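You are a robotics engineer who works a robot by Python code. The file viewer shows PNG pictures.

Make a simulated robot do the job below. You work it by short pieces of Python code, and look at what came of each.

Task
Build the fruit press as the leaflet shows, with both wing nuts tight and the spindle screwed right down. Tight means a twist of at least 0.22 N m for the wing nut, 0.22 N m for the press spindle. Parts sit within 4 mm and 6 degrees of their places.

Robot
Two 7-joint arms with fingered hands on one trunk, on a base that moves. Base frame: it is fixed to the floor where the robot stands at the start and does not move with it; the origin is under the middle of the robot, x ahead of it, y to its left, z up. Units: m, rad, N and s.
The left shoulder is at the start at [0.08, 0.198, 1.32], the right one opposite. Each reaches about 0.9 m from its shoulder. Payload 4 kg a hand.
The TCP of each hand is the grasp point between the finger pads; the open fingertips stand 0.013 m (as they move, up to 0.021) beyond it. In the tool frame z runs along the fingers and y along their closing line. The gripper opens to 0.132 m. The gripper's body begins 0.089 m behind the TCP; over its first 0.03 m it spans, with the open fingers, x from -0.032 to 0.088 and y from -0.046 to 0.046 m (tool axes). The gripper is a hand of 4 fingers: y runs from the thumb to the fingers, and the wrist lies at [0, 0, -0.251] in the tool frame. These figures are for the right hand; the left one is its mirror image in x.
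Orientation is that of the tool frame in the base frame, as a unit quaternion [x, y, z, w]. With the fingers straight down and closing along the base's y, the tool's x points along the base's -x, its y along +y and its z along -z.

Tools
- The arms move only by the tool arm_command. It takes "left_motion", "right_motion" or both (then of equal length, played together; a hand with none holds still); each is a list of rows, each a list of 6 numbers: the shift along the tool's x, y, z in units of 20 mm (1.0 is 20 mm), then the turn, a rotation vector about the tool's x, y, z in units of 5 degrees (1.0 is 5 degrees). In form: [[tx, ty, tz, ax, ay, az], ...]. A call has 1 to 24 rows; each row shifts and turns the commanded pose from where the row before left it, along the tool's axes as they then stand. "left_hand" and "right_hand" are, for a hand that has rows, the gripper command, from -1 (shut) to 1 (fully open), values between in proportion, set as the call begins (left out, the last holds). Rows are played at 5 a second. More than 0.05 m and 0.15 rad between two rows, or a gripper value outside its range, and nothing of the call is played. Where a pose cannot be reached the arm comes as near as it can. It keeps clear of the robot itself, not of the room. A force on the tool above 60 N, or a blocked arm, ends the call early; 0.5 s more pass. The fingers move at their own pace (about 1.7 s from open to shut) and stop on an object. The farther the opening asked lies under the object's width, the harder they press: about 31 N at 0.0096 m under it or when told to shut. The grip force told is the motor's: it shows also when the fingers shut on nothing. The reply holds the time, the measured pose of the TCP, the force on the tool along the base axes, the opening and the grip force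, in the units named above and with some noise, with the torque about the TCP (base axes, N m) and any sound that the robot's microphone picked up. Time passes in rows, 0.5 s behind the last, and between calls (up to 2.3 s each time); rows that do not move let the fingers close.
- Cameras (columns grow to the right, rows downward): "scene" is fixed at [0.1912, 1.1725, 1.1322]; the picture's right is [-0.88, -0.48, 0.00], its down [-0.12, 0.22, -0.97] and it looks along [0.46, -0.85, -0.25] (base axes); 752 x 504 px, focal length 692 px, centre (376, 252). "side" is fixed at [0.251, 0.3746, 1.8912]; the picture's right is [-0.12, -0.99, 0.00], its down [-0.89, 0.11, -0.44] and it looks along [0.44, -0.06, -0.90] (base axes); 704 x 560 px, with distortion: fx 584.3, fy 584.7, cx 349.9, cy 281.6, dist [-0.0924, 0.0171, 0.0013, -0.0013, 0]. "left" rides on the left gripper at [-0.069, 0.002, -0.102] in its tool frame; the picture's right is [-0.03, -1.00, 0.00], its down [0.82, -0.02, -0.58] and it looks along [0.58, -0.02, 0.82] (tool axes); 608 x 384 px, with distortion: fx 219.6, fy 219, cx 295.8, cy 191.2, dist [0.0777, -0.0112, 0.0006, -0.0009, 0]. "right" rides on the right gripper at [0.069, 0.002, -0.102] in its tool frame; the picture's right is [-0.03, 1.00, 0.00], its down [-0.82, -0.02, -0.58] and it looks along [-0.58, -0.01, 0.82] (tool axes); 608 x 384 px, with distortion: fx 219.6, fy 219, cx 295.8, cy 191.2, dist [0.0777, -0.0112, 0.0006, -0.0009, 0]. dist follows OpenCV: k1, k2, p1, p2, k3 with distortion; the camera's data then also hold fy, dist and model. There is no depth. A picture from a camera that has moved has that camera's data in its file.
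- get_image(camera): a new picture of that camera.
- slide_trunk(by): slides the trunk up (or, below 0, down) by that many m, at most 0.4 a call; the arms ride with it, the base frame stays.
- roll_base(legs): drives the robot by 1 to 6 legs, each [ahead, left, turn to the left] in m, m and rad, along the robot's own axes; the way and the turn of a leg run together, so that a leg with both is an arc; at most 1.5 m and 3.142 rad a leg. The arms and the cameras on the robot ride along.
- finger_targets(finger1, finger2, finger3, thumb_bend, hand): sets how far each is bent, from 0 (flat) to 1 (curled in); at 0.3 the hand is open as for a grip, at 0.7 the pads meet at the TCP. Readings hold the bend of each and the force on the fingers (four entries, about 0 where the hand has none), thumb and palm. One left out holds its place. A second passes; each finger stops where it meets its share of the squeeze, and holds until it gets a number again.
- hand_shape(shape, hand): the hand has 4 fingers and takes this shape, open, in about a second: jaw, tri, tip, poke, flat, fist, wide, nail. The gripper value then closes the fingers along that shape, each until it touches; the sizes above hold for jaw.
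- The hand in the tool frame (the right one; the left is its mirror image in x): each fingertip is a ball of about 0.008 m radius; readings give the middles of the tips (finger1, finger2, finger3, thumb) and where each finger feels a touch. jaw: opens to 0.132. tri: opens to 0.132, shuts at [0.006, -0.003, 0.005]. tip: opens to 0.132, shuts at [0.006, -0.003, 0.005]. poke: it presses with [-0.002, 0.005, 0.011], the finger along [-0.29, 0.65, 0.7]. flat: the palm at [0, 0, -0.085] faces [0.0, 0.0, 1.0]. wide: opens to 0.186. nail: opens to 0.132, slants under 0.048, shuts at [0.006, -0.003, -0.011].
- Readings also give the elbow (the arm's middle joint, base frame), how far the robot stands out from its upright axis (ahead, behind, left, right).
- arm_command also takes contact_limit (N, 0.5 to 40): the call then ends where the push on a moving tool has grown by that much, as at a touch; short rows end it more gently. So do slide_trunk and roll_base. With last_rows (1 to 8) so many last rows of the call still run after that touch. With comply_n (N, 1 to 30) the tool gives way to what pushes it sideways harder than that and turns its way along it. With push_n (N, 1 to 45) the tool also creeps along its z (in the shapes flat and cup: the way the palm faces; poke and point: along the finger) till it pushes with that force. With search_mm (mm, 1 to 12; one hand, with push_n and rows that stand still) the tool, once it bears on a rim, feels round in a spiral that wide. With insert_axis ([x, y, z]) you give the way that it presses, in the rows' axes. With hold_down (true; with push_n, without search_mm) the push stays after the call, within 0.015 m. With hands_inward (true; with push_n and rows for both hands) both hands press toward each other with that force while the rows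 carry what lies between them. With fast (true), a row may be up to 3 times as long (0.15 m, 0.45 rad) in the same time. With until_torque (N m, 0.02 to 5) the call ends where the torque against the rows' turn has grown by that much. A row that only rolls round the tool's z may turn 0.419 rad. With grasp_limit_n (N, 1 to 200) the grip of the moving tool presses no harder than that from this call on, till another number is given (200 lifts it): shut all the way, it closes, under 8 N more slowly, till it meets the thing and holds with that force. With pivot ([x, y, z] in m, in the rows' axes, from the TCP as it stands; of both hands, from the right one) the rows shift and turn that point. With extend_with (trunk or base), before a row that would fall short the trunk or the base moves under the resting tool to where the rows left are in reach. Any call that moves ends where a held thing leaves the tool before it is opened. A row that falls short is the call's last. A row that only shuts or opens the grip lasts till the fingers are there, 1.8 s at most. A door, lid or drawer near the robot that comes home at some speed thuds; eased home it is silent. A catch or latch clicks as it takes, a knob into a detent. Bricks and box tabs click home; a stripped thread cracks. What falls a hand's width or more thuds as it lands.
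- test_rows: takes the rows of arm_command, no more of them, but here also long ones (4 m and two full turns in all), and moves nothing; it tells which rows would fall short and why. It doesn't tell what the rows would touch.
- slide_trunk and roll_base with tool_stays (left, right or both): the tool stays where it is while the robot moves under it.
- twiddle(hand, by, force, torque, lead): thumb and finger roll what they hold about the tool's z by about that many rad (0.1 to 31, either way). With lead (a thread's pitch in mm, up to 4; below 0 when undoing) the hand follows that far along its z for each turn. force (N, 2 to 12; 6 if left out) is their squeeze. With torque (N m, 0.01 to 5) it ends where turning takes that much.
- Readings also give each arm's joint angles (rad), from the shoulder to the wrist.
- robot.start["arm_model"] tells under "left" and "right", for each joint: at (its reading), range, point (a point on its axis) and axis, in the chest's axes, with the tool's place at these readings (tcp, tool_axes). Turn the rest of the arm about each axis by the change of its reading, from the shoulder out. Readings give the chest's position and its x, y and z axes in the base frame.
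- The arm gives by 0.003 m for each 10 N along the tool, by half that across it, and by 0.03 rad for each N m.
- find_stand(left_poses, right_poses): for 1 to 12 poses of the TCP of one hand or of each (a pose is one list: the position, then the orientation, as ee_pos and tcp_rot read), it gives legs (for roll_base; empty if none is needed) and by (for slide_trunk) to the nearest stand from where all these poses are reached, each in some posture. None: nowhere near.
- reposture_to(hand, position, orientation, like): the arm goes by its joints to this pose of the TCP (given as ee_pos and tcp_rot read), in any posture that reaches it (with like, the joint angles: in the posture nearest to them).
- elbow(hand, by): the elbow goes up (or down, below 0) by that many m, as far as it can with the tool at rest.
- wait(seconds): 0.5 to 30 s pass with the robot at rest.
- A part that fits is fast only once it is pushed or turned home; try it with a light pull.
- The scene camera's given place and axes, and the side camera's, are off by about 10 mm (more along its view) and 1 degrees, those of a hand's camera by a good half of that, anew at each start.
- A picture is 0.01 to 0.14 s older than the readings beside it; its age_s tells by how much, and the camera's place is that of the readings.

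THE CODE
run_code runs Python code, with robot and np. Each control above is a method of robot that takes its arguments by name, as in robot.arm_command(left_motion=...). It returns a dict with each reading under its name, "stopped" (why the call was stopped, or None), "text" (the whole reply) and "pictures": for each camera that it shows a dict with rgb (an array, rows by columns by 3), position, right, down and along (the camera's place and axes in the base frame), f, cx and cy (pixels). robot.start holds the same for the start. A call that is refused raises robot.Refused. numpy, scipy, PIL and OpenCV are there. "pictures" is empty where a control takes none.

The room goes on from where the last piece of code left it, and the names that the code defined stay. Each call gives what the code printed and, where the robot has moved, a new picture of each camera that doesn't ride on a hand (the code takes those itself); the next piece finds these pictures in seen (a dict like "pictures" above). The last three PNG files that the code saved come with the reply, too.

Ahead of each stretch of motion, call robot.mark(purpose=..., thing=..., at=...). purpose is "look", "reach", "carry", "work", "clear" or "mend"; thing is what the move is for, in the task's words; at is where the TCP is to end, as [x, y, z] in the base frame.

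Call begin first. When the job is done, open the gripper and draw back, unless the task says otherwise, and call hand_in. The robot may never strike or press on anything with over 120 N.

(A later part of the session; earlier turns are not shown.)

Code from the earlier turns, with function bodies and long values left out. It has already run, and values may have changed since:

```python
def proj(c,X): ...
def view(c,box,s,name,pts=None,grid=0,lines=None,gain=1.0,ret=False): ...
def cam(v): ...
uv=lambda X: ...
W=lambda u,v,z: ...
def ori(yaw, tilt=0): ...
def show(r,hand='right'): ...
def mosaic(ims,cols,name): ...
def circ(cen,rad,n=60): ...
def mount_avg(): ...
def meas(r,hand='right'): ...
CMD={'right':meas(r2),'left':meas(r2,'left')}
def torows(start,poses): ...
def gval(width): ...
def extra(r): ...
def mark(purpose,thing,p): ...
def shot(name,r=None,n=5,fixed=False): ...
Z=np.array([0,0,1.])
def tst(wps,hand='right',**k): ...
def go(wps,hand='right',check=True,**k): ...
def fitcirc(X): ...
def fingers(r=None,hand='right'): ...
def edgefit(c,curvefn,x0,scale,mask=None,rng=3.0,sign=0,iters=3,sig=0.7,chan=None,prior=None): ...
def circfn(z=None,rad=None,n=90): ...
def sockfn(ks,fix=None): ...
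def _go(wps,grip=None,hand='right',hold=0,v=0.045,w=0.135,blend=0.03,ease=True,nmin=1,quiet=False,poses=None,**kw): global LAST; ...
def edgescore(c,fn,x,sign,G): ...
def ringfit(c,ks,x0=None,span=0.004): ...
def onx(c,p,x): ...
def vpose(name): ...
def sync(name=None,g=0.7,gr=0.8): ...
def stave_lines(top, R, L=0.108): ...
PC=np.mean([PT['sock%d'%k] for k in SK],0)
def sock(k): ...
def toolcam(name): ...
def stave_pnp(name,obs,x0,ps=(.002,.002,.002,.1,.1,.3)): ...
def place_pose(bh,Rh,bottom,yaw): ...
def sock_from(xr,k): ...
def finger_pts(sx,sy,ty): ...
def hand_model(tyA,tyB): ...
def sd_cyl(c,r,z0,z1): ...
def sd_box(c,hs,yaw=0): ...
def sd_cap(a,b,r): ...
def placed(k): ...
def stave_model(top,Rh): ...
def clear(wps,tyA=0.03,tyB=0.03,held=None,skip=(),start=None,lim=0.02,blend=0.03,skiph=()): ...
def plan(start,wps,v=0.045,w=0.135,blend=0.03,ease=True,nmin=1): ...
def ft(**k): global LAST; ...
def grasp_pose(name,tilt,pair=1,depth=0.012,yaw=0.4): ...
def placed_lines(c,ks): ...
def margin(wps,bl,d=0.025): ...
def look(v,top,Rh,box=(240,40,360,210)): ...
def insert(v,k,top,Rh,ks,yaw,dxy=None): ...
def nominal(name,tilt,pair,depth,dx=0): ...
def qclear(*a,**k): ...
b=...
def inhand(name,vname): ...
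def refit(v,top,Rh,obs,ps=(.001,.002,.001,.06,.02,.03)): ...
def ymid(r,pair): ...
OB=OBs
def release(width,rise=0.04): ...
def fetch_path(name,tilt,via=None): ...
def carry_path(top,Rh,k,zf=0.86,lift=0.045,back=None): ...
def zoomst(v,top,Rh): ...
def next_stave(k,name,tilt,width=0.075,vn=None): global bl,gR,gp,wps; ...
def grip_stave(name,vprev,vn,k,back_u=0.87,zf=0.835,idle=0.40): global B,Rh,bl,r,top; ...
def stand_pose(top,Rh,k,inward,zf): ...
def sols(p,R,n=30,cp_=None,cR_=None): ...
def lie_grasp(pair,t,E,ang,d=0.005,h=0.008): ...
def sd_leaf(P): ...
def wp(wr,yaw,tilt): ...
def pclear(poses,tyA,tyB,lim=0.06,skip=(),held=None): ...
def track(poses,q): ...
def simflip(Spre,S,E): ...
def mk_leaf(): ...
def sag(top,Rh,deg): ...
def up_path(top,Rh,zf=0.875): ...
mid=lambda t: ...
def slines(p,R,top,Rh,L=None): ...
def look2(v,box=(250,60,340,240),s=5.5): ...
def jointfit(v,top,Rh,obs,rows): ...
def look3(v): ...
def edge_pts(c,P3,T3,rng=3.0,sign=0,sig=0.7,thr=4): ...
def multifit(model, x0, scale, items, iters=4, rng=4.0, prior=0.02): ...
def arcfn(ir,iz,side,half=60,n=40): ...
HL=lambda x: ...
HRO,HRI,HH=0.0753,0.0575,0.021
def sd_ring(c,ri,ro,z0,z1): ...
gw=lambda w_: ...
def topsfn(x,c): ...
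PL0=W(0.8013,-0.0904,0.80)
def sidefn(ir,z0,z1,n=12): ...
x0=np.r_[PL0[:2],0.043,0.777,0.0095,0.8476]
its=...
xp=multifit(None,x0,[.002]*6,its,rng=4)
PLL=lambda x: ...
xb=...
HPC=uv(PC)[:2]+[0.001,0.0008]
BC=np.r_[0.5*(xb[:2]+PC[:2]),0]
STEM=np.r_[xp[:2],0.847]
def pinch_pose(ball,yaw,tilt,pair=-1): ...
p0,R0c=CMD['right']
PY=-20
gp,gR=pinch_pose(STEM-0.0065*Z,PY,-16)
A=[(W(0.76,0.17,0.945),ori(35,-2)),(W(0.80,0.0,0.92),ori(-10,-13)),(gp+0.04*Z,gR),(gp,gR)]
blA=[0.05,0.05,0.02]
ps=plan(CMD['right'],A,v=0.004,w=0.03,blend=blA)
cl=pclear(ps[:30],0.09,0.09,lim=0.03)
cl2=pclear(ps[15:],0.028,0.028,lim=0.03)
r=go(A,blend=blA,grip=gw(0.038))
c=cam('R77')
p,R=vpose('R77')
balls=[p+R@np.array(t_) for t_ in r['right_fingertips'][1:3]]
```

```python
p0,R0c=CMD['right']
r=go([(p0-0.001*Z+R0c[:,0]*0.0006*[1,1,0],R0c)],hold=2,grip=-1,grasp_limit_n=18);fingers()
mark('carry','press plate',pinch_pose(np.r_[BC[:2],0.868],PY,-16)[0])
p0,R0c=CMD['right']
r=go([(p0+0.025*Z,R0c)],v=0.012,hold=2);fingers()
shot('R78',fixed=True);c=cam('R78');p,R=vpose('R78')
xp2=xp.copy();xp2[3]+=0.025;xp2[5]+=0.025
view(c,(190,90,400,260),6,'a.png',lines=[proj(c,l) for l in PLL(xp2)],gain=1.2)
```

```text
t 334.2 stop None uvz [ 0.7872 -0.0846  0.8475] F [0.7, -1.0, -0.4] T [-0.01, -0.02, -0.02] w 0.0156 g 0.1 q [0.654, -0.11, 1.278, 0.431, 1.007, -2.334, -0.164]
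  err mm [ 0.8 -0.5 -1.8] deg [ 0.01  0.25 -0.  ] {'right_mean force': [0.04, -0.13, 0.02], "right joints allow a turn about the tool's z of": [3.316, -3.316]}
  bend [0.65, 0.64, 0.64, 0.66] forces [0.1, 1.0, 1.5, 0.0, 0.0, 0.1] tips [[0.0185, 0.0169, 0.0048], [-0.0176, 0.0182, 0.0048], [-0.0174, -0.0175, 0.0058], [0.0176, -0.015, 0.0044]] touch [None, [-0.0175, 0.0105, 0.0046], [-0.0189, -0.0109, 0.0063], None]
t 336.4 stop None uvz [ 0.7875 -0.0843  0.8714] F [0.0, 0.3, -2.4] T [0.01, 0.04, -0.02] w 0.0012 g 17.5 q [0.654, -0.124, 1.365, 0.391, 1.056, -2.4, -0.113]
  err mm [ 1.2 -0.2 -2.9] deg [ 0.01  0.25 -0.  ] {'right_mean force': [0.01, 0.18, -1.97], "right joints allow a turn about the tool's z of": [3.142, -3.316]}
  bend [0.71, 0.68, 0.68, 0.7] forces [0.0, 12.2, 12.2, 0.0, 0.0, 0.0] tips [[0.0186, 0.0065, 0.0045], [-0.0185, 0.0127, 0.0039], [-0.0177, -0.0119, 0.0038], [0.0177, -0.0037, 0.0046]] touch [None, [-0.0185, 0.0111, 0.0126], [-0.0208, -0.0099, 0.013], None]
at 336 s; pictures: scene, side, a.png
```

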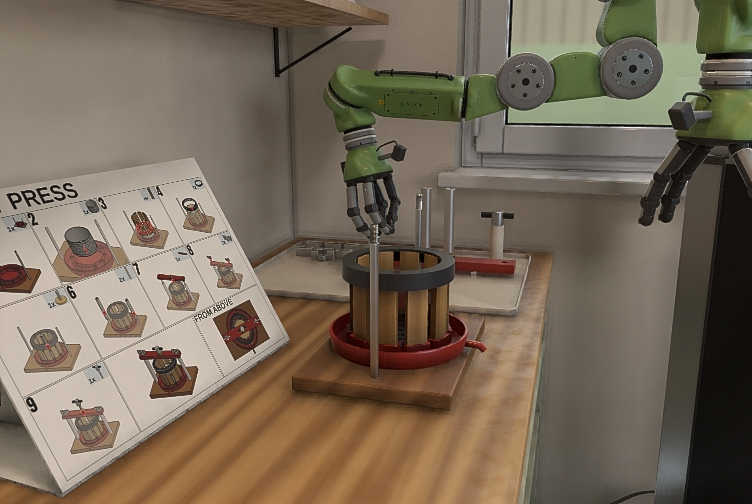

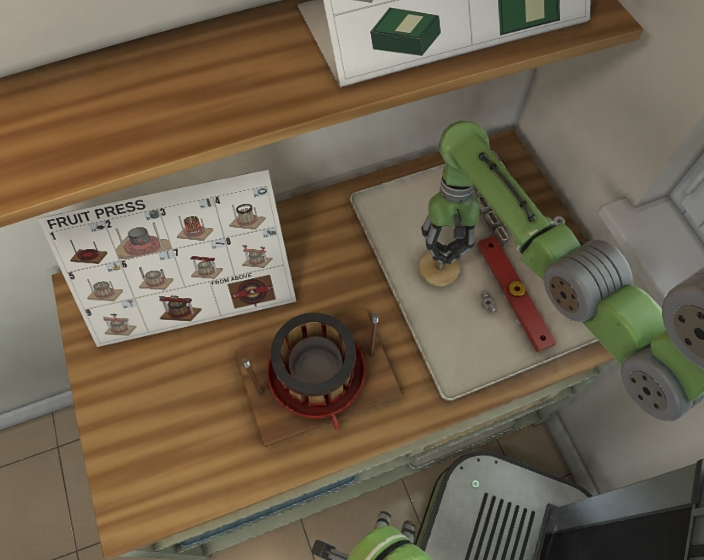

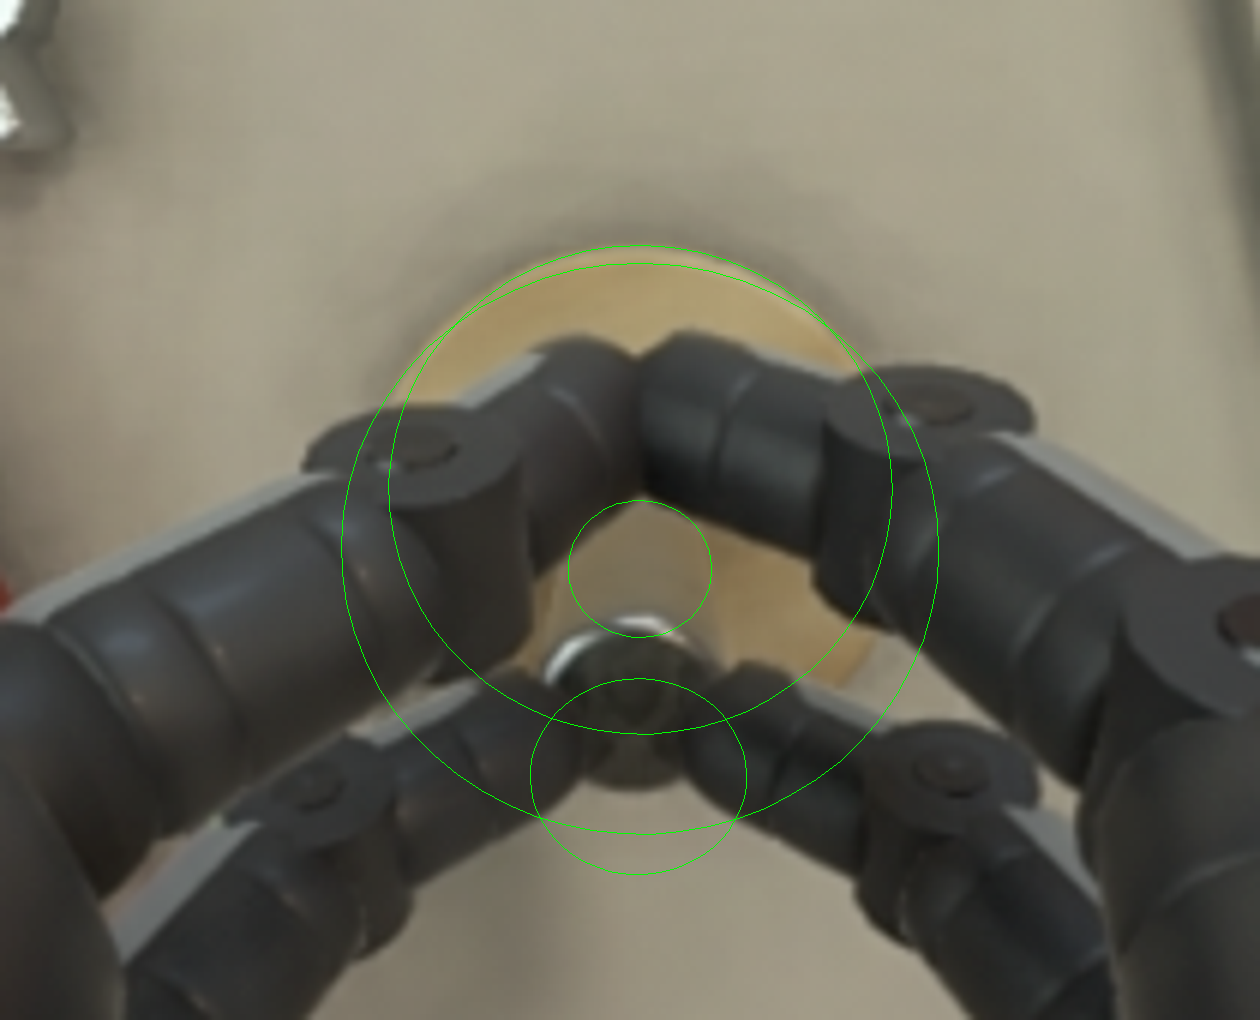

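```python
mark('mend','press plate',gp)
p0,R0c=CMD['right']
r=go([(p0-0.016*Z,R0c)],v=0.003,ease=False,contact_limit=2.5);fingers()
r=go([],hold=1,grip=gw(0.036),quiet=True);fingers()
shot('R79');c=cam('R79');p,R=vpose('R79')
xq=multifit(None,xp,[.002,.002,1e-5,1e-5,1e-5,1e-5],[('R79',arcfn(2,3,'near',60,40),1),('R79',arcfn(4,5,'far',90,30),1)],rng=4);print(uv(np.r_[xq[:2],0]).round(4))
view(c,(190,90,400,260),6,'a.png',lines=[proj(c,l) for l in PLL(xq)],gain=1.2)
```

```text
t 338.0 stop stopped in row 5 (right hand): the force on the tool changed by as much as was asked; the commanded pose now lies on the row's line, as far along as the tool got uvz [ 0.7874 -0.0843  0.8656] F [1.0, 0.3, -0.6] T [-0.01, 0.02, 0.03] w 0.0013 g 17.9 q [0.654, -0.115, 1.339, 0.4, 1.038, -2.379, -0.131]
  err mm [ 1.1 -0.1 -0. ] deg [ 0.01  0.25 -0.  ] {"right joints allow a turn about the tool's z of": [3.316, -3.316]}
  bend [0.71, 0.68, 0.68, 0.7] forces [0.0, 13.3, 12.9, 0.0, 0.1, 0.0] tips [[0.0186, 0.0065, 0.0045], [-0.0185, 0.0127, 0.0039], [-0.0177, -0.0119, 0.0038], [0.0177, -0.0037, 0.0046]] touch [None, [-0.019, 0.0102, 0.013], [-0.0208, -0.0101, 0.0138], None]
  bend [0.6, 0.59, 0.59, 0.59] forces [0.1, 0.0, 0.1, 0.0, 0.0, 0.0] tips [[0.0182, 0.0254, 0.0053], [-0.0182, 0.0273, 0.0049], [-0.0176, -0.0262, 0.0059], [0.0179, -0.0254, 0.0047]] touch None
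[('R79', 34, 0.21), ('R79', 30, 0.21)]
[ 0.8015 -0.0902  0.    ]
at 339 s; pictures: scene, side, a.png
```

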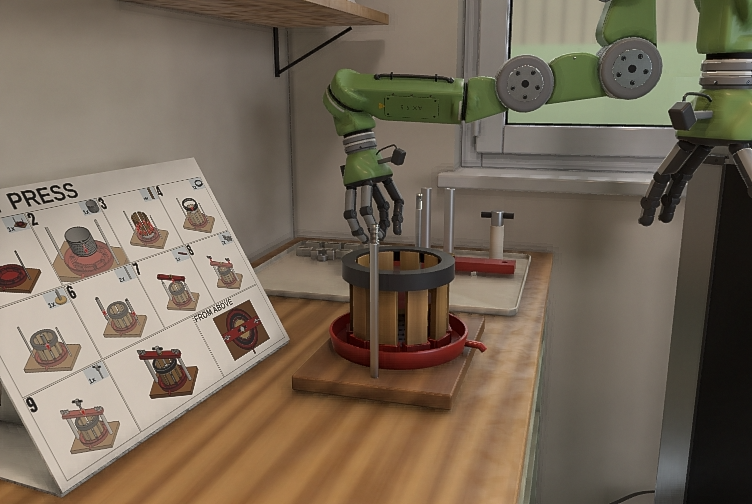

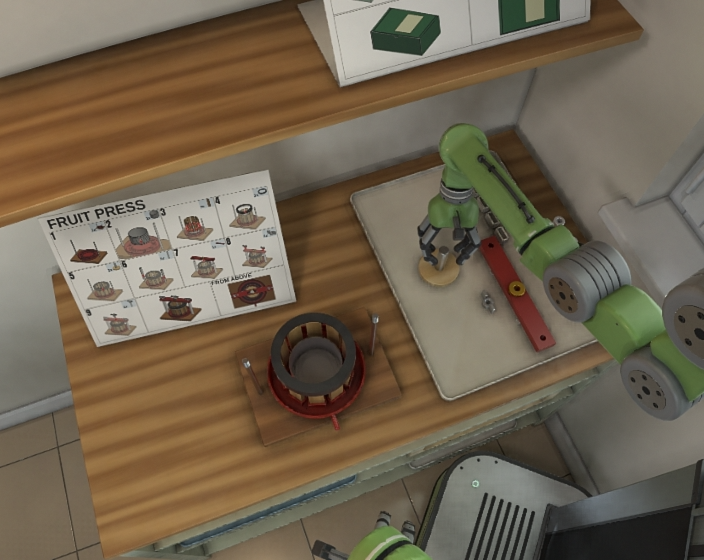

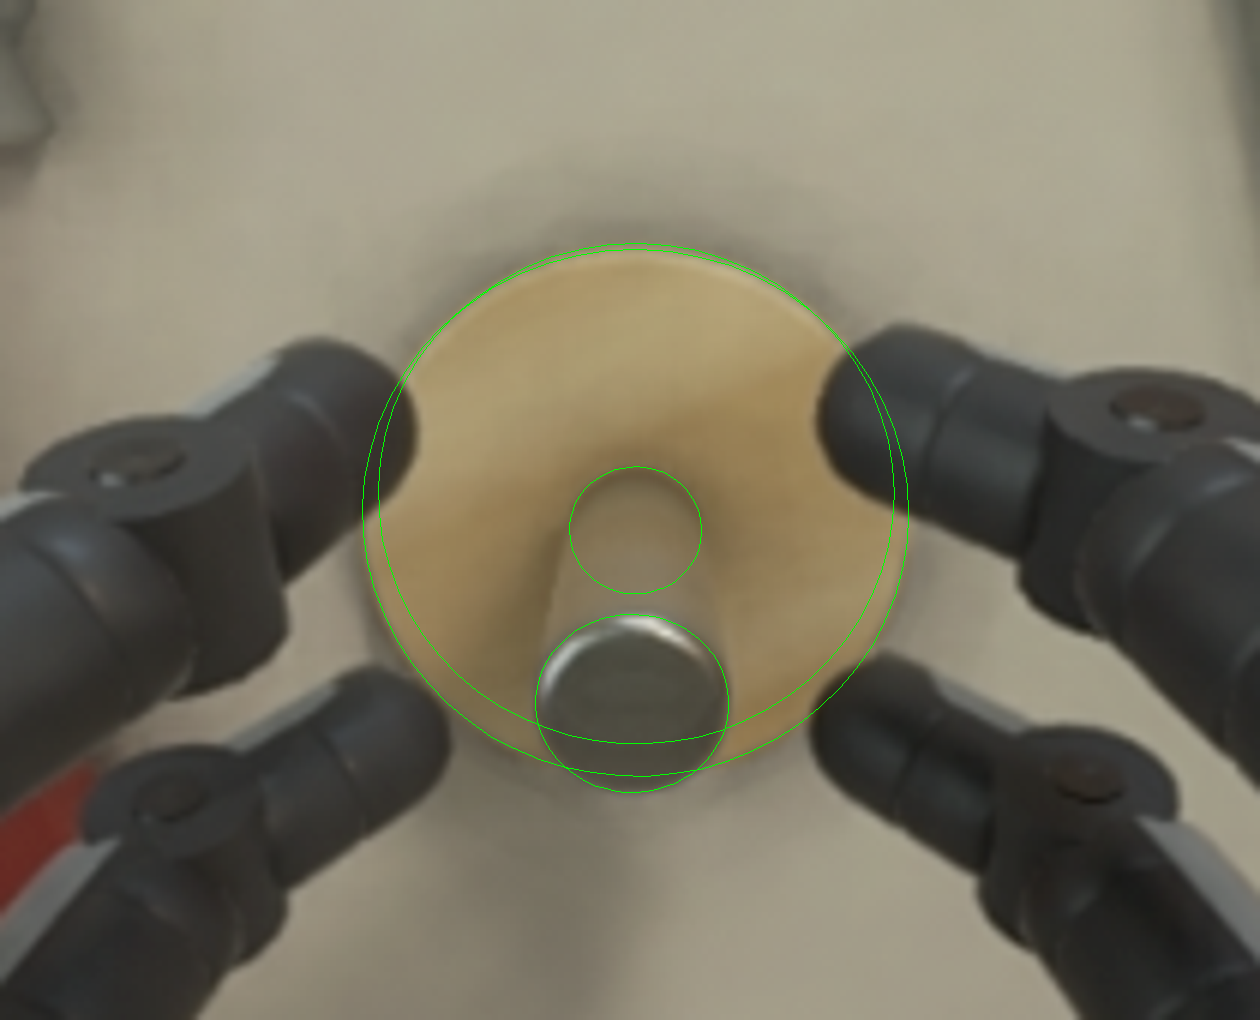

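```python
def grip_firm(limit,need,idx=(1,2),grip=-1):
    r=go([],hold=1,grip=grip,grasp_limit_n=limit,quiet=True)
    for i in range(2):
        f=r['right_finger forces']
        if min(f[j] for j in idx)>=need: break
        r=go([],hold=2,quiet=True)
    show(r);fingers(r);return r
STEM=np.r_[xq[:2],0.847];gp,gR=pinch_pose(STEM-0.0068*Z,PY,-16);sync('R79',.9,.8)
r=go([(gp,gR)],v=0.012)
r=grip_firm(20,10)
assert min(r['right_finger forces'][1:3])>=10
mark('carry','press plate',pinch_pose(np.r_[BC[:2],0.868],PY,-16)[0])
p0,R0c=CMD['right']
r=go([(p0+0.025*Z,R0c)],v=0.012,hold=1);fingers()
shot('R80',fixed=True);c=cam('R80');p,R=vpose('R80')
xp2=xq.copy();xp2[3]+=0.025;xp2[5]+=0.025
view(c,(190,90,400,260),6,'a.png',lines=[proj(c,l) for l in PLL(xp2)],gain=1.2)
```

```text
t 340.4 stop None uvz [ 0.7869 -0.0843  0.8498] F [-0.8, 0.5, 0.4] T [-0.04, -0.02, -0.04] w 0.0359 g 0.1 q [0.653, -0.112, 1.29, 0.421, 1.007, -2.334, -0.166]
  err mm [ 0.4  0.5 -0.2] deg [ 0.01  0.25 -0.  ] {"right joints allow a turn about the tool's z of": [3.316, -3.316]}
t 343.0 stop None uvz [ 0.7852 -0.0838  0.8492] F [0.0, 0.1, -0.9] T [0.01, 0.05, 0.02] w 0.0034 g 19.8 q [0.654, -0.112, 1.288, 0.421, 1.007, -2.332, -0.166]
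  bend [0.71, 0.66, 0.66, 0.7] forces [0.0, 16.8, 16.9, 0.0, 0.0, 0.0] tips [[0.0179, 0.0058, 0.0051], [-0.0176, 0.0155, 0.0044], [-0.0186, -0.0158, 0.0039], [0.0179, -0.0041, 0.004]] touch [None, [-0.0194, 0.0109, 0.0038], [-0.0192, -0.0109, 0.004], None]
t 344.4 stop None uvz [ 0.7866 -0.0833  0.8719] F [0.6, -0.1, -1.8] T [-0.01, 0.04, 0.02] w 0.0034 g 20.1 q [0.654, -0.126, 1.375, 0.382, 1.054, -2.396, -0.115]
  err mm [ 0.1  1.5 -3.1] deg [ 0.01  0.25 -0.  ] {"right joints allow a turn about the tool's z of": [3.142, -3.316]}
  bend [0.71, 0.66, 0.66, 0.7] forces [0.0, 16.8, 16.7, 0.0, 0.1, 0.0] tips [[0.0179, 0.0058, 0.0051], [-0.0176, 0.0155, 0.0044], [-0.0186, -0.0158, 0.0039], [0.0179, -0.0041, 0.004]] touch [None, [-0.0191, 0.0111, 0.0037], [-0.0196, -0.0105, 0.0043], None]
at 345 s; pictures: scene, side, a.png
```

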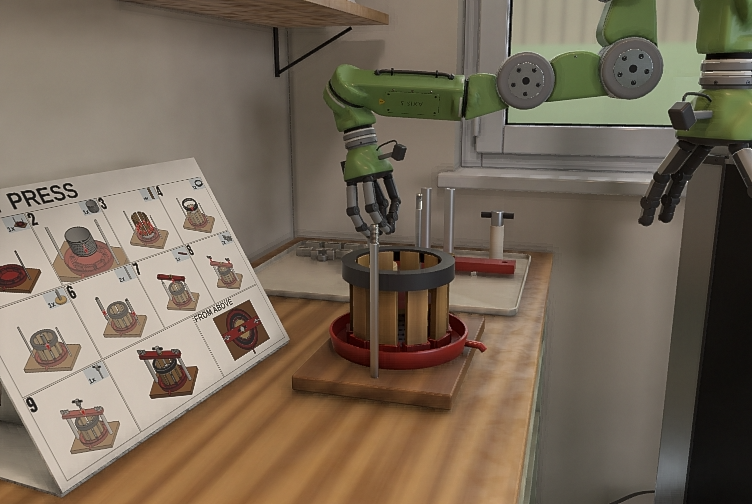

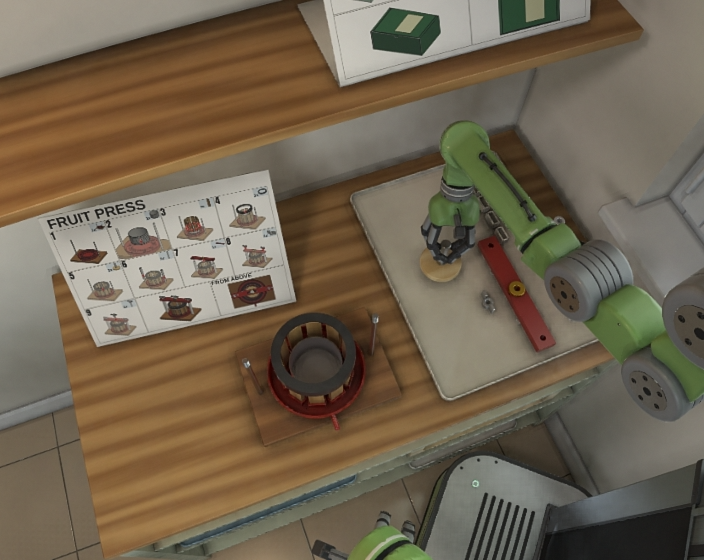

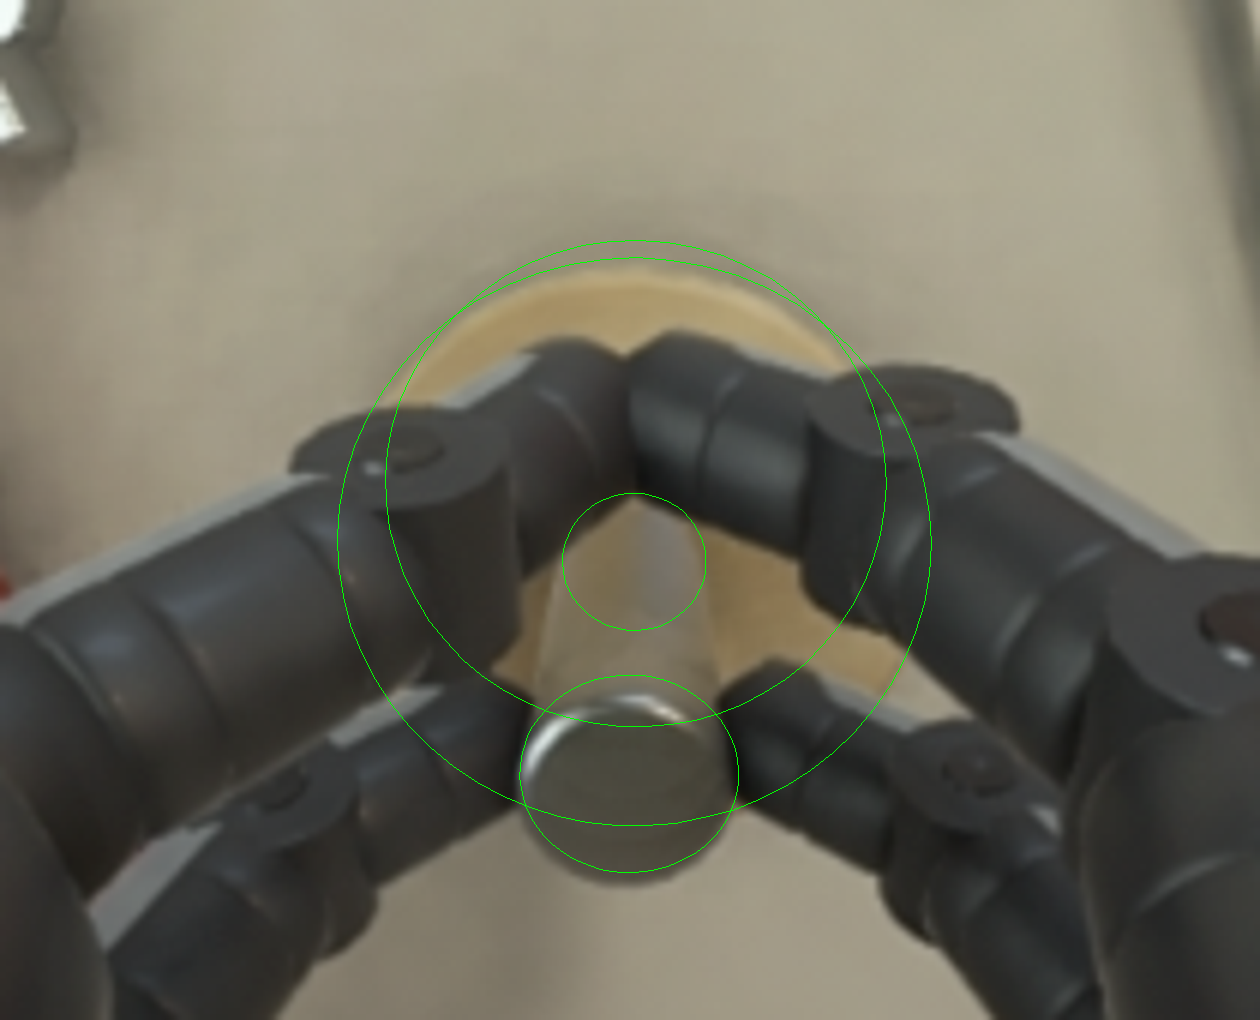

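```python
OB.pop('stem');OB.pop('plate')
sync('R80',.6,.6);p0,R0c=CMD['right']
dn=gR.T@-Z;ph=np.array([-0.0205,0,0.004]);bot=ph+dn*0.0755
e1_=np.array([0,1.,0]);e2_=np.cross(e1_,dn)
platem=[list(bot-dn*0.0055+0.038*(np.cos(a)*e1_+np.sin(a)*e2_))+[0.0055] for a in np.linspace(0,2*np.pi,36,endpoint=False)]
at=lambda X:(X-gR@bot,gR)
B=[at(np.r_[STEM[:2],0.84]),at(W(0.765,0.06,0.895)),at(W(0.735,0.19,0.925)),at(np.r_[BC[:2],0.925]),at(np.r_[BC[:2],0.858])];bl=[0.03,0.05,0.04,0.012]
cl=pclear(plan(CMD['right'],B,v=0.004,blend=bl),0.005,0.016,lim=0.035,held=platem,skip=('trayF','table'));print(cl,tst(B,blend=bl),margin(B,bl))
assert all(x[0]>(20 if x[1]=='shelf' else 7) for x in cl)
r=go(B,blend=bl,v=0.032,hold=1);fingers()
shot('R81',fixed=True);c=cam('R81');p,R=vpose('R81')
b=p+R@bot;xpp=np.r_[b[:2],xp[2],b[2]+0.011,xp[4],b[2]+0.082]
view(c,(170,70,420,270),5.5,'a.png',lines=[proj(c,circ(np.r_[xb[:2],0.848],0.05))]+[proj(c,circ(np.r_[xpp[:2],z],rr)) for z,rr in ((xpp[3],0.043),(xpp[5],0.0105))],gain=1.3)
```

```text
[(3.6, 'shelf', 'wrist', 0.39), (11.0, 'basket', 'held', 1.0), (12.2, 'hoop', 'held', 0.61), (13.6, 's7', 'held', 0.92), (13.8, 's6', 'held', 0.92), (13.8, 's8', 'held', 0.92), (14.1, 's5', 'held', 0.92), (14.3, 's9', 'held', 0.92), (14.6, 's4', 'held', 0.92), (14.7, 's0', 'held', 0.92), (15.0, 's3', 'held', 0.92), (15.2, 's1', 'held', 0.92), (15.2, 's2', 'held', 0.92), (29.6, 'rodR', 'held', 0.59)] None None
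Traceback (most recent call last):
  File "code155", line 9, in <module>
    assert all(x[0]>(20 if x[1]=='shelf' else 7) for x in cl)
           ~~~^^^^^^^^^^^^^^^^^^^^^^^^^^^^^^^^^^^^^^^^^^^^^^^
AssertionError
at 345 s; pictures: scene, side
```

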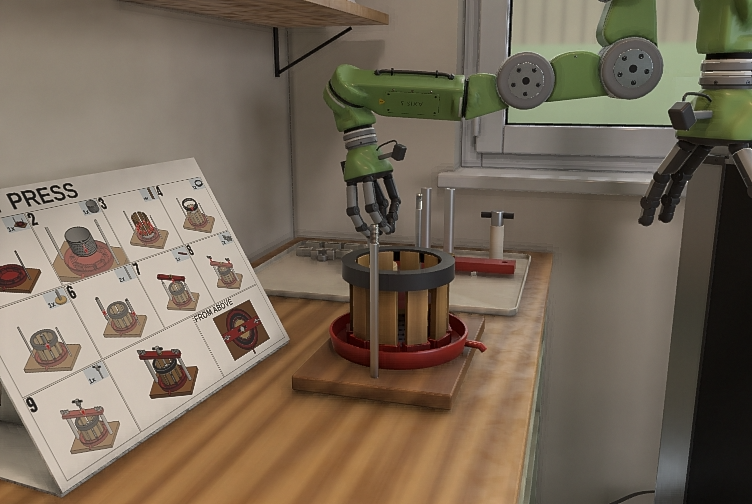

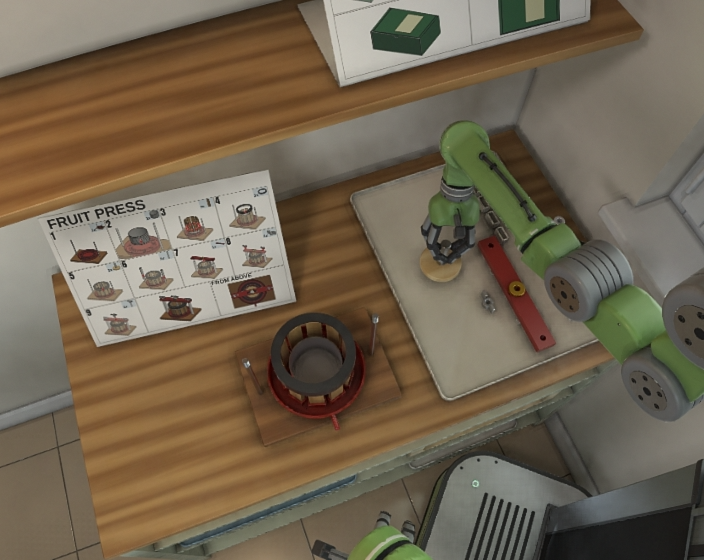

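```python
def at(X,yaw):
    R=ori(yaw,-16);return (X-R@bot,R)
B=[at(W(0.795,-0.08,0.825),-25),at(W(0.755,0.03,0.875),-60),at(W(0.742,0.12,0.922),-70),at(W(0.72,0.20,0.925),-70),at(np.r_[BC[:2],0.925],-70),at(np.r_[BC[:2],0.858],-70)];bl=[0.03,0.04,0.04,0.03,0.012]
cl=pclear(plan(CMD['right'],B,v=0.004,w=0.03,blend=bl),0.005,0.016,lim=0.04,held=platem,skip=('trayF','table'));print(cl,tst(B,blend=bl),margin(B,bl))
print(pclear([at(np.r_[BC[:2],z],-70) for z in (0.792,0.80,0.82)],0.005,0.016,lim=0.04)[:4])
assert all(x[0]>(20 if x[1]=='shelf' else 7) for x in cl)
r=go(B,blend=bl,v=0.032,hold=1);fingers()
shot('R81',fixed=True);c=cam('R81');p,R=vpose('R81')
b=p+R@bot;xpp=np.r_[b[:2],xp[2],b[2]+0.011,xp[4],b[2]+0.082]
view(c,(170,70,420,270),5.5,'a.png',lines=[proj(c,circ(np.r_[xb[:2],0.848],0.05))]+[proj(c,circ(np.r_[xpp[:2],z],rr)) for z,rr in ((xpp[3],0.043),(xpp[5],0.0105))],gain=1.3)
```

```text
[(11.0, 'basket', 'held', 1.0), (12.3, 'hoop', 'held', 0.91), (13.6, 's7', 'held', 0.92), (13.8, 's6', 'held', 0.92), (13.8, 's8', 'held', 0.92), (14.1, 's5', 'held', 0.92), (14.3, 's9', 'held', 0.92), (14.6, 's4', 'held', 0.92), (14.7, 's0', 'held', 0.92), (15.0, 's3', 'held', 0.92), (15.2, 's1', 'held', 0.92), (15.2, 's2', 'held', 0.92), (19.5, 'rodR', 'held', 0.6), (34.0, 'shelf', 'wrist', 0.24)] None None
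[(2.4, 'hoop', 'fingerB-1', 0.0), (5.2, 's9', 'fingerA+1', 0.0), (5.5, 's2', 'fingerA-1', 0.0), (5.8, 's8', 'fingerB+1', 0.0)]
t 349.0 stop None uvz [0.6659 0.2514 0.9406] F [0.0, -0.2, -2.1] T [0.04, 0.02, 0.01] w 0.0034 g 19.8 q [-0.091, -0.024, 1.265, 0.637, 0.97, -2.129, 1.347]
  err mm [-0.8 -0.3 -2.4] deg [ 0.04 -0.12  0.39] {"right joints allow a turn about the tool's z of": [1.745, -4.712]}
  bend [0.71, 0.66, 0.66, 0.7] forces [0.1, 16.2, 16.5, 0.1, 0.0, 0.1] tips [[0.0179, 0.0058, 0.0051], [-0.0176, 0.0155, 0.0044], [-0.0186, -0.0158, 0.0039], [0.0179, -0.0041, 0.004]] touch [None, [-0.0194, 0.0113, 0.0045], [-0.019, -0.0117, 0.0045], None]
at 349 s; pictures: scene, side, a.png
```

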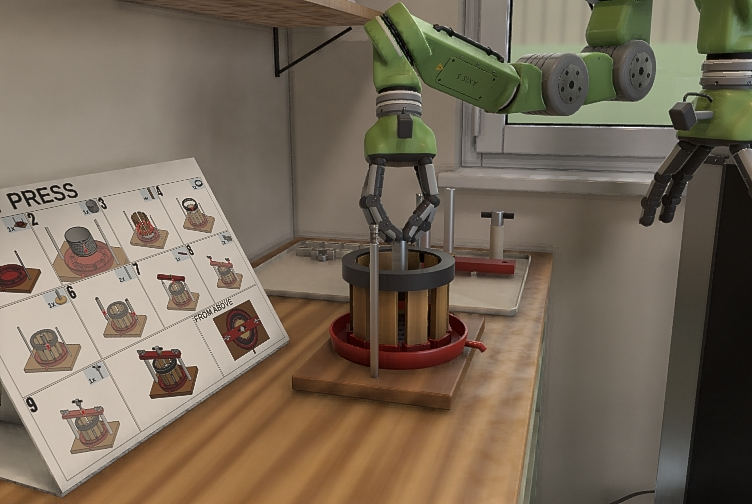

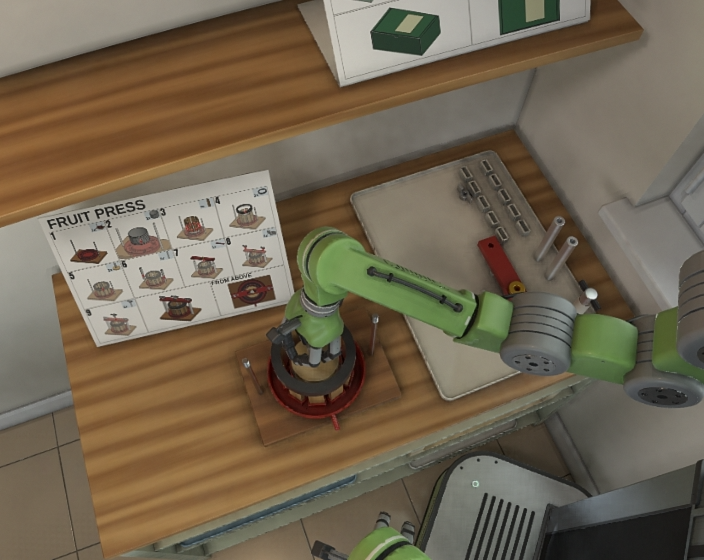

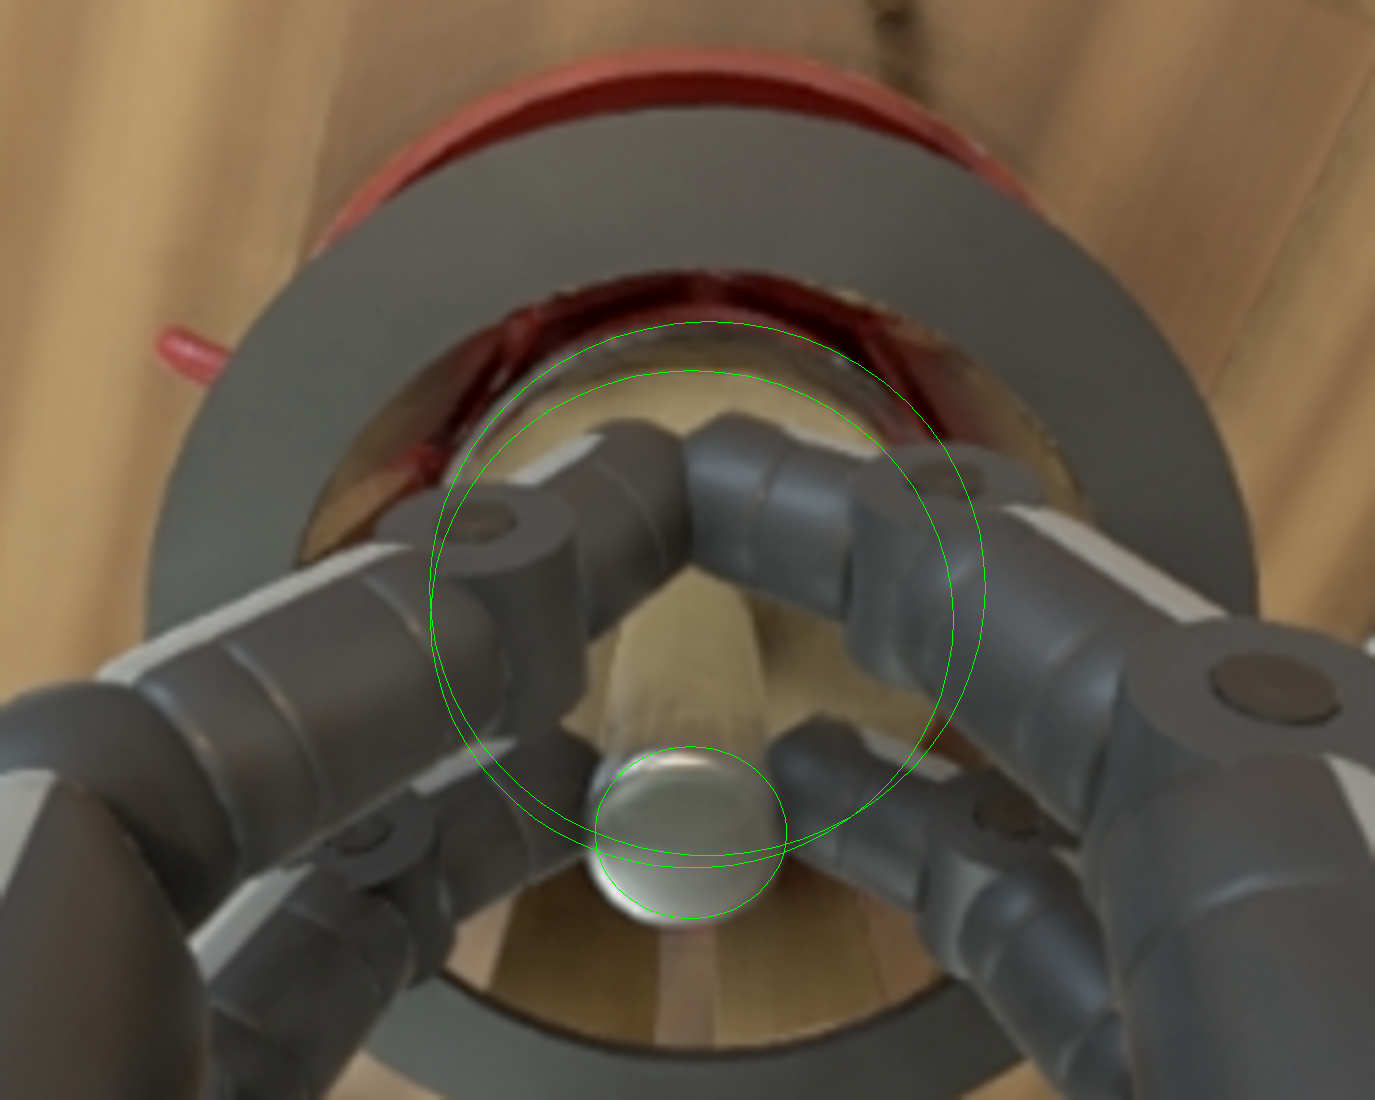

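```python
p0,R0c=CMD['right'];d=0.0012*R0c[:,1];print(uv(b),uv(b+d))
r=go([(p0+d-0.008*Z,R0c),(p0+d-0.072*Z,R0c)],v=0.005,ease=False,blend=0.002,contact_limit=3.5);fingers()
p,R=meas(r);print('plate bottom',uv(p+R@bot))
shot('R82',fixed=True);c=cam('R82')
view(c,(120,40,470,330),4,'a.png',gain=1.4)
view(cam('R82S'),(325,200,475,320),7,'b.png',gain=1.6,grid=10)
```

```text
[0.6708 0.2339 0.8568] [0.6719 0.2344 0.8568]
t 352.8 stop stopped in row 15 (right hand): the force on the tool changed by as much as was asked; the commanded pose now lies on the row's line, as far along as the tool got uvz [0.6662 0.254  0.8753] F [-0.8, -0.4, -0.2] T [-0.01, -0.02, 0.02] w 0.0039 g 20.2 q [-0.091, -0.012, 1.105, 0.653, 0.862, -1.939, 1.211]
  err mm [-1.6  1.9 -0. ] deg [-0.04 -0.2   0.38] {"right joints allow a turn about the tool's z of": [1.92, -4.363]}
  bend [0.71, 0.66, 0.66, 0.7] forces [0.0, 18.2, 18.6, 0.0, 0.0, 0.0] tips [[0.0179, 0.0058, 0.0051], [-0.0176, 0.0155, 0.0044], [-0.0186, -0.0158, 0.0039], [0.0179, -0.0041, 0.004]] touch [None, [-0.0192, 0.011, 0.0045], [-0.0193, -0.0114, 0.0042], None]
plate bottom [0.673  0.2365 0.7903]
at 353 s; pictures: scene, side, a.png, b.png
```

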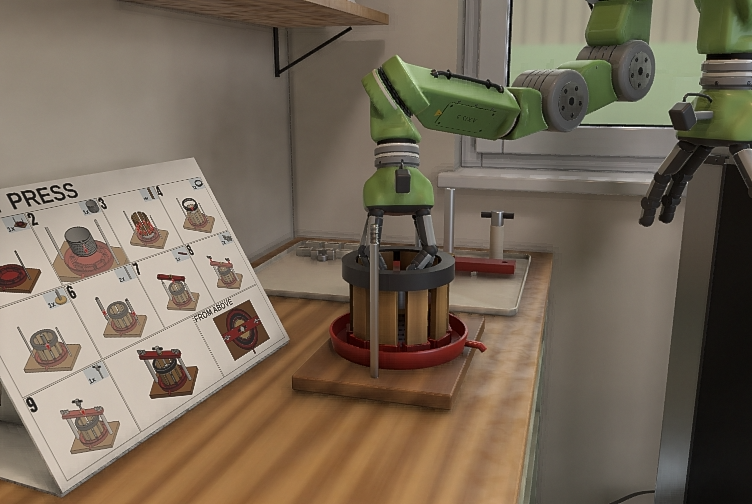

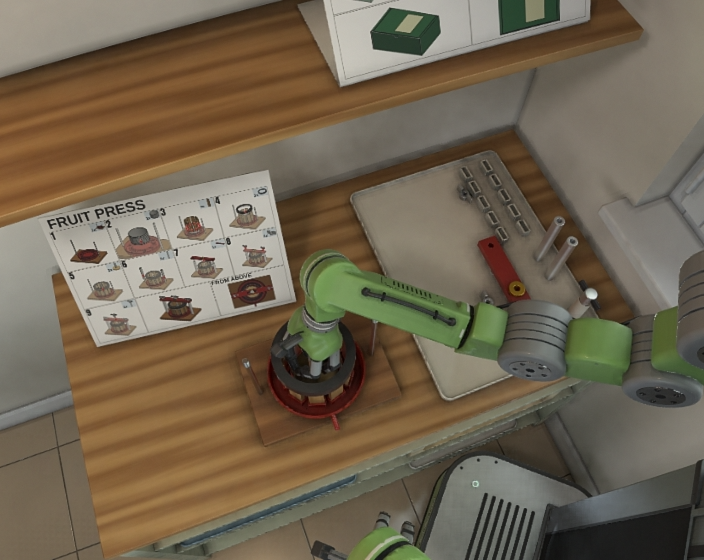

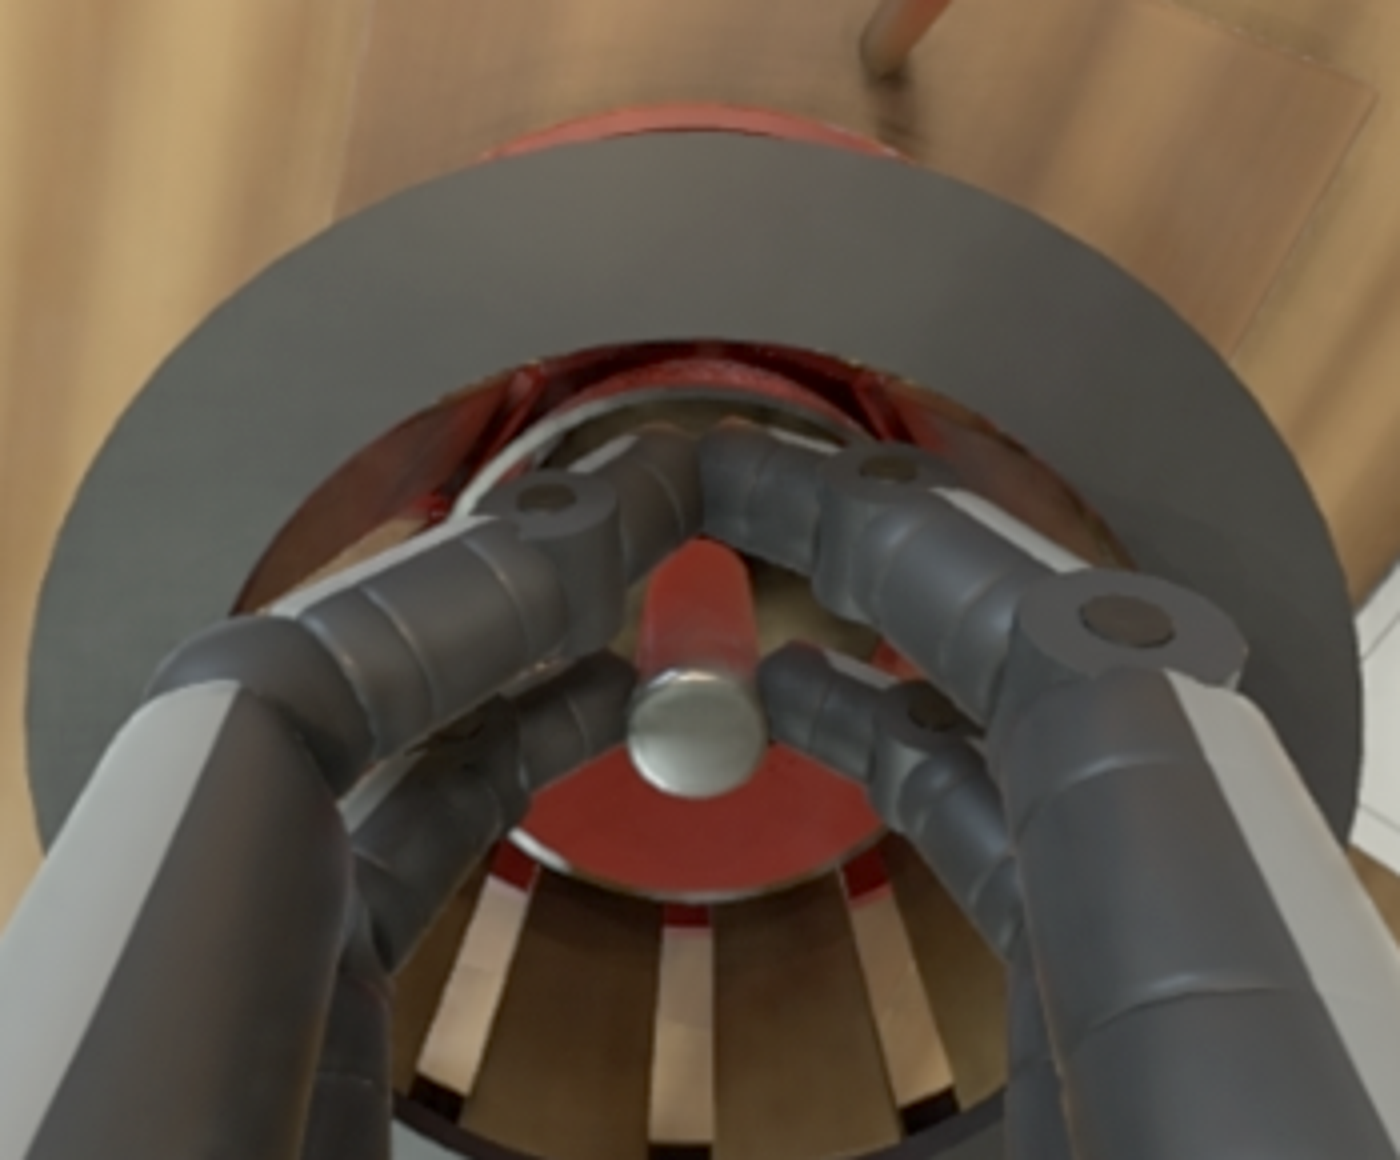

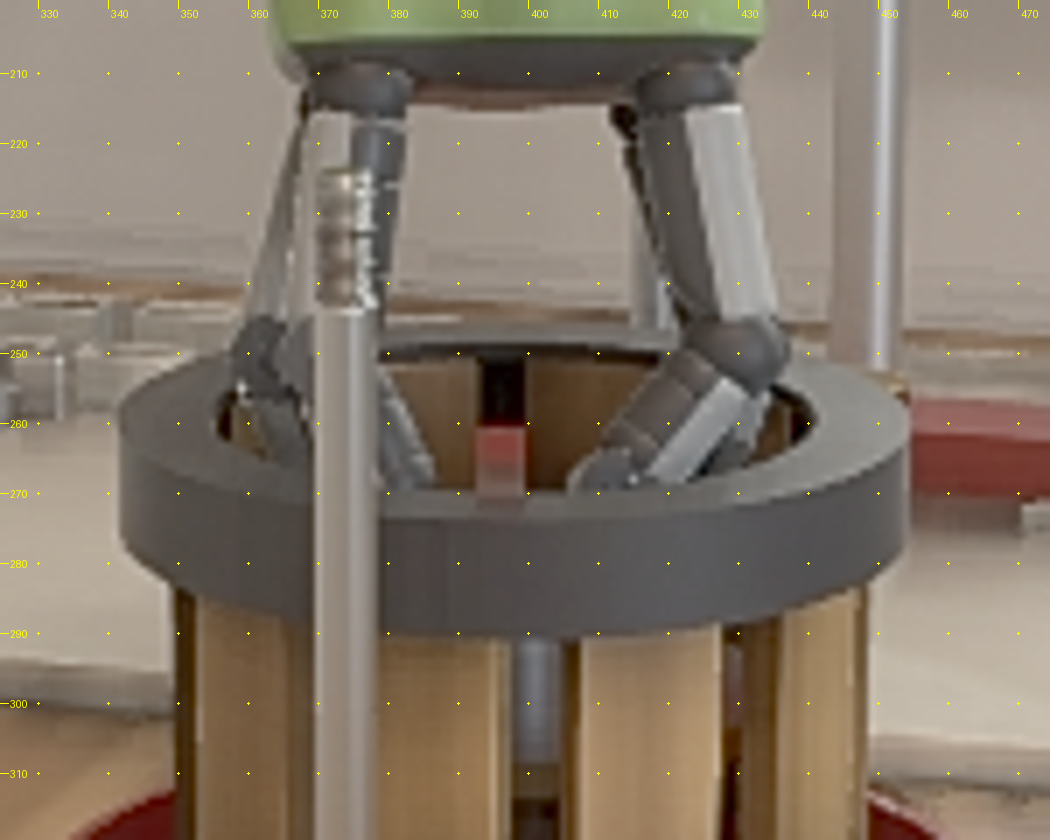

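```python
p,R=vpose('R82');b=p+R@bot
xs_=multifit(None,np.r_[b[:2],0.0105,b[2]+0.082],[.002,.002,.0003,.0003],[('R82',arcfn(2,3,'far',80,30),1),('R82',arcfn(2,3,'near',40,10),1)],rng=3);print('stem top',uv(np.r_[xs_[:2],xs_[3]]).round(4),xs_[2])
xk=multifit(None,np.r_[xb[:2],0.050,0.848],[.002,.002,1e-5,1e-5],[('R82',arcfn(2,3,'far',40,30),1),('R82',arcfn(2,3,'near',50,30),1)],rng=3);print('basket',uv(np.r_[xk[:2],0]).round(4))
xo=multifit(None,np.r_[PC[:2],HRO,0.9025],[.002,.002,1e-5,1e-5],[('R82',arcfn(2,3,'near',70,60),1)],rng=4);print('hoop (hand cam)',uv(np.r_[xo[:2],0]).round(4))
xo2=multifit(None,np.r_[PC[:2],HRO,0.9025,HRI],[.002,.002,1e-5,.0003,1e-5],[('R80D',arcfn(2,3,'far',90,40),1),('R80D',arcfn(4,3,'near',90,40),1),('R80S',sidefn(2,0.885,0.898),1)],rng=3);print('hoop (fixed)',uv(np.r_[xo2[:2],xo2[3]]).round(4))
xn=multifit(None,np.r_[PC[:2],0.093,0.806],[.002,.002,.0005,1e-5],[('R81',arcfn(2,3,'near',40,30),1),('R82',arcfn(2,3,'near',22,20),1),('R80D',arcfn(2,3,'near',100,40),1)],rng=3);print('pan',uv(np.r_[xn[:2],0]).round(4),xn[2])
```

```text
[('R82', 30, 0.28), ('R82', 10, 0.3)]
stem top [0.6714 0.2342 0.8736] 0.010588297855802386
[('R82', 29, 0.27), ('R82', 19, 0.19)]
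basket [0.6712 0.2341 0.    ]
[('R82', 56, 0.12)]
hoop (hand cam) [0.6715 0.2354 0.    ]
[('R80D', 30, 0.2), ('R80D', 24, 0.29), ('R80S', 24, 0.11)]
hoop (fixed) [0.6736 0.2345 0.9031]
[('R81', 27, 0.33), ('R82', 11, 0.84), ('R80D', 40, 0.2)]
pan [0.6715 0.2344 0.    ] 0.09038227471929214
at 353 s; pictures: none, as the robot has not moved
```

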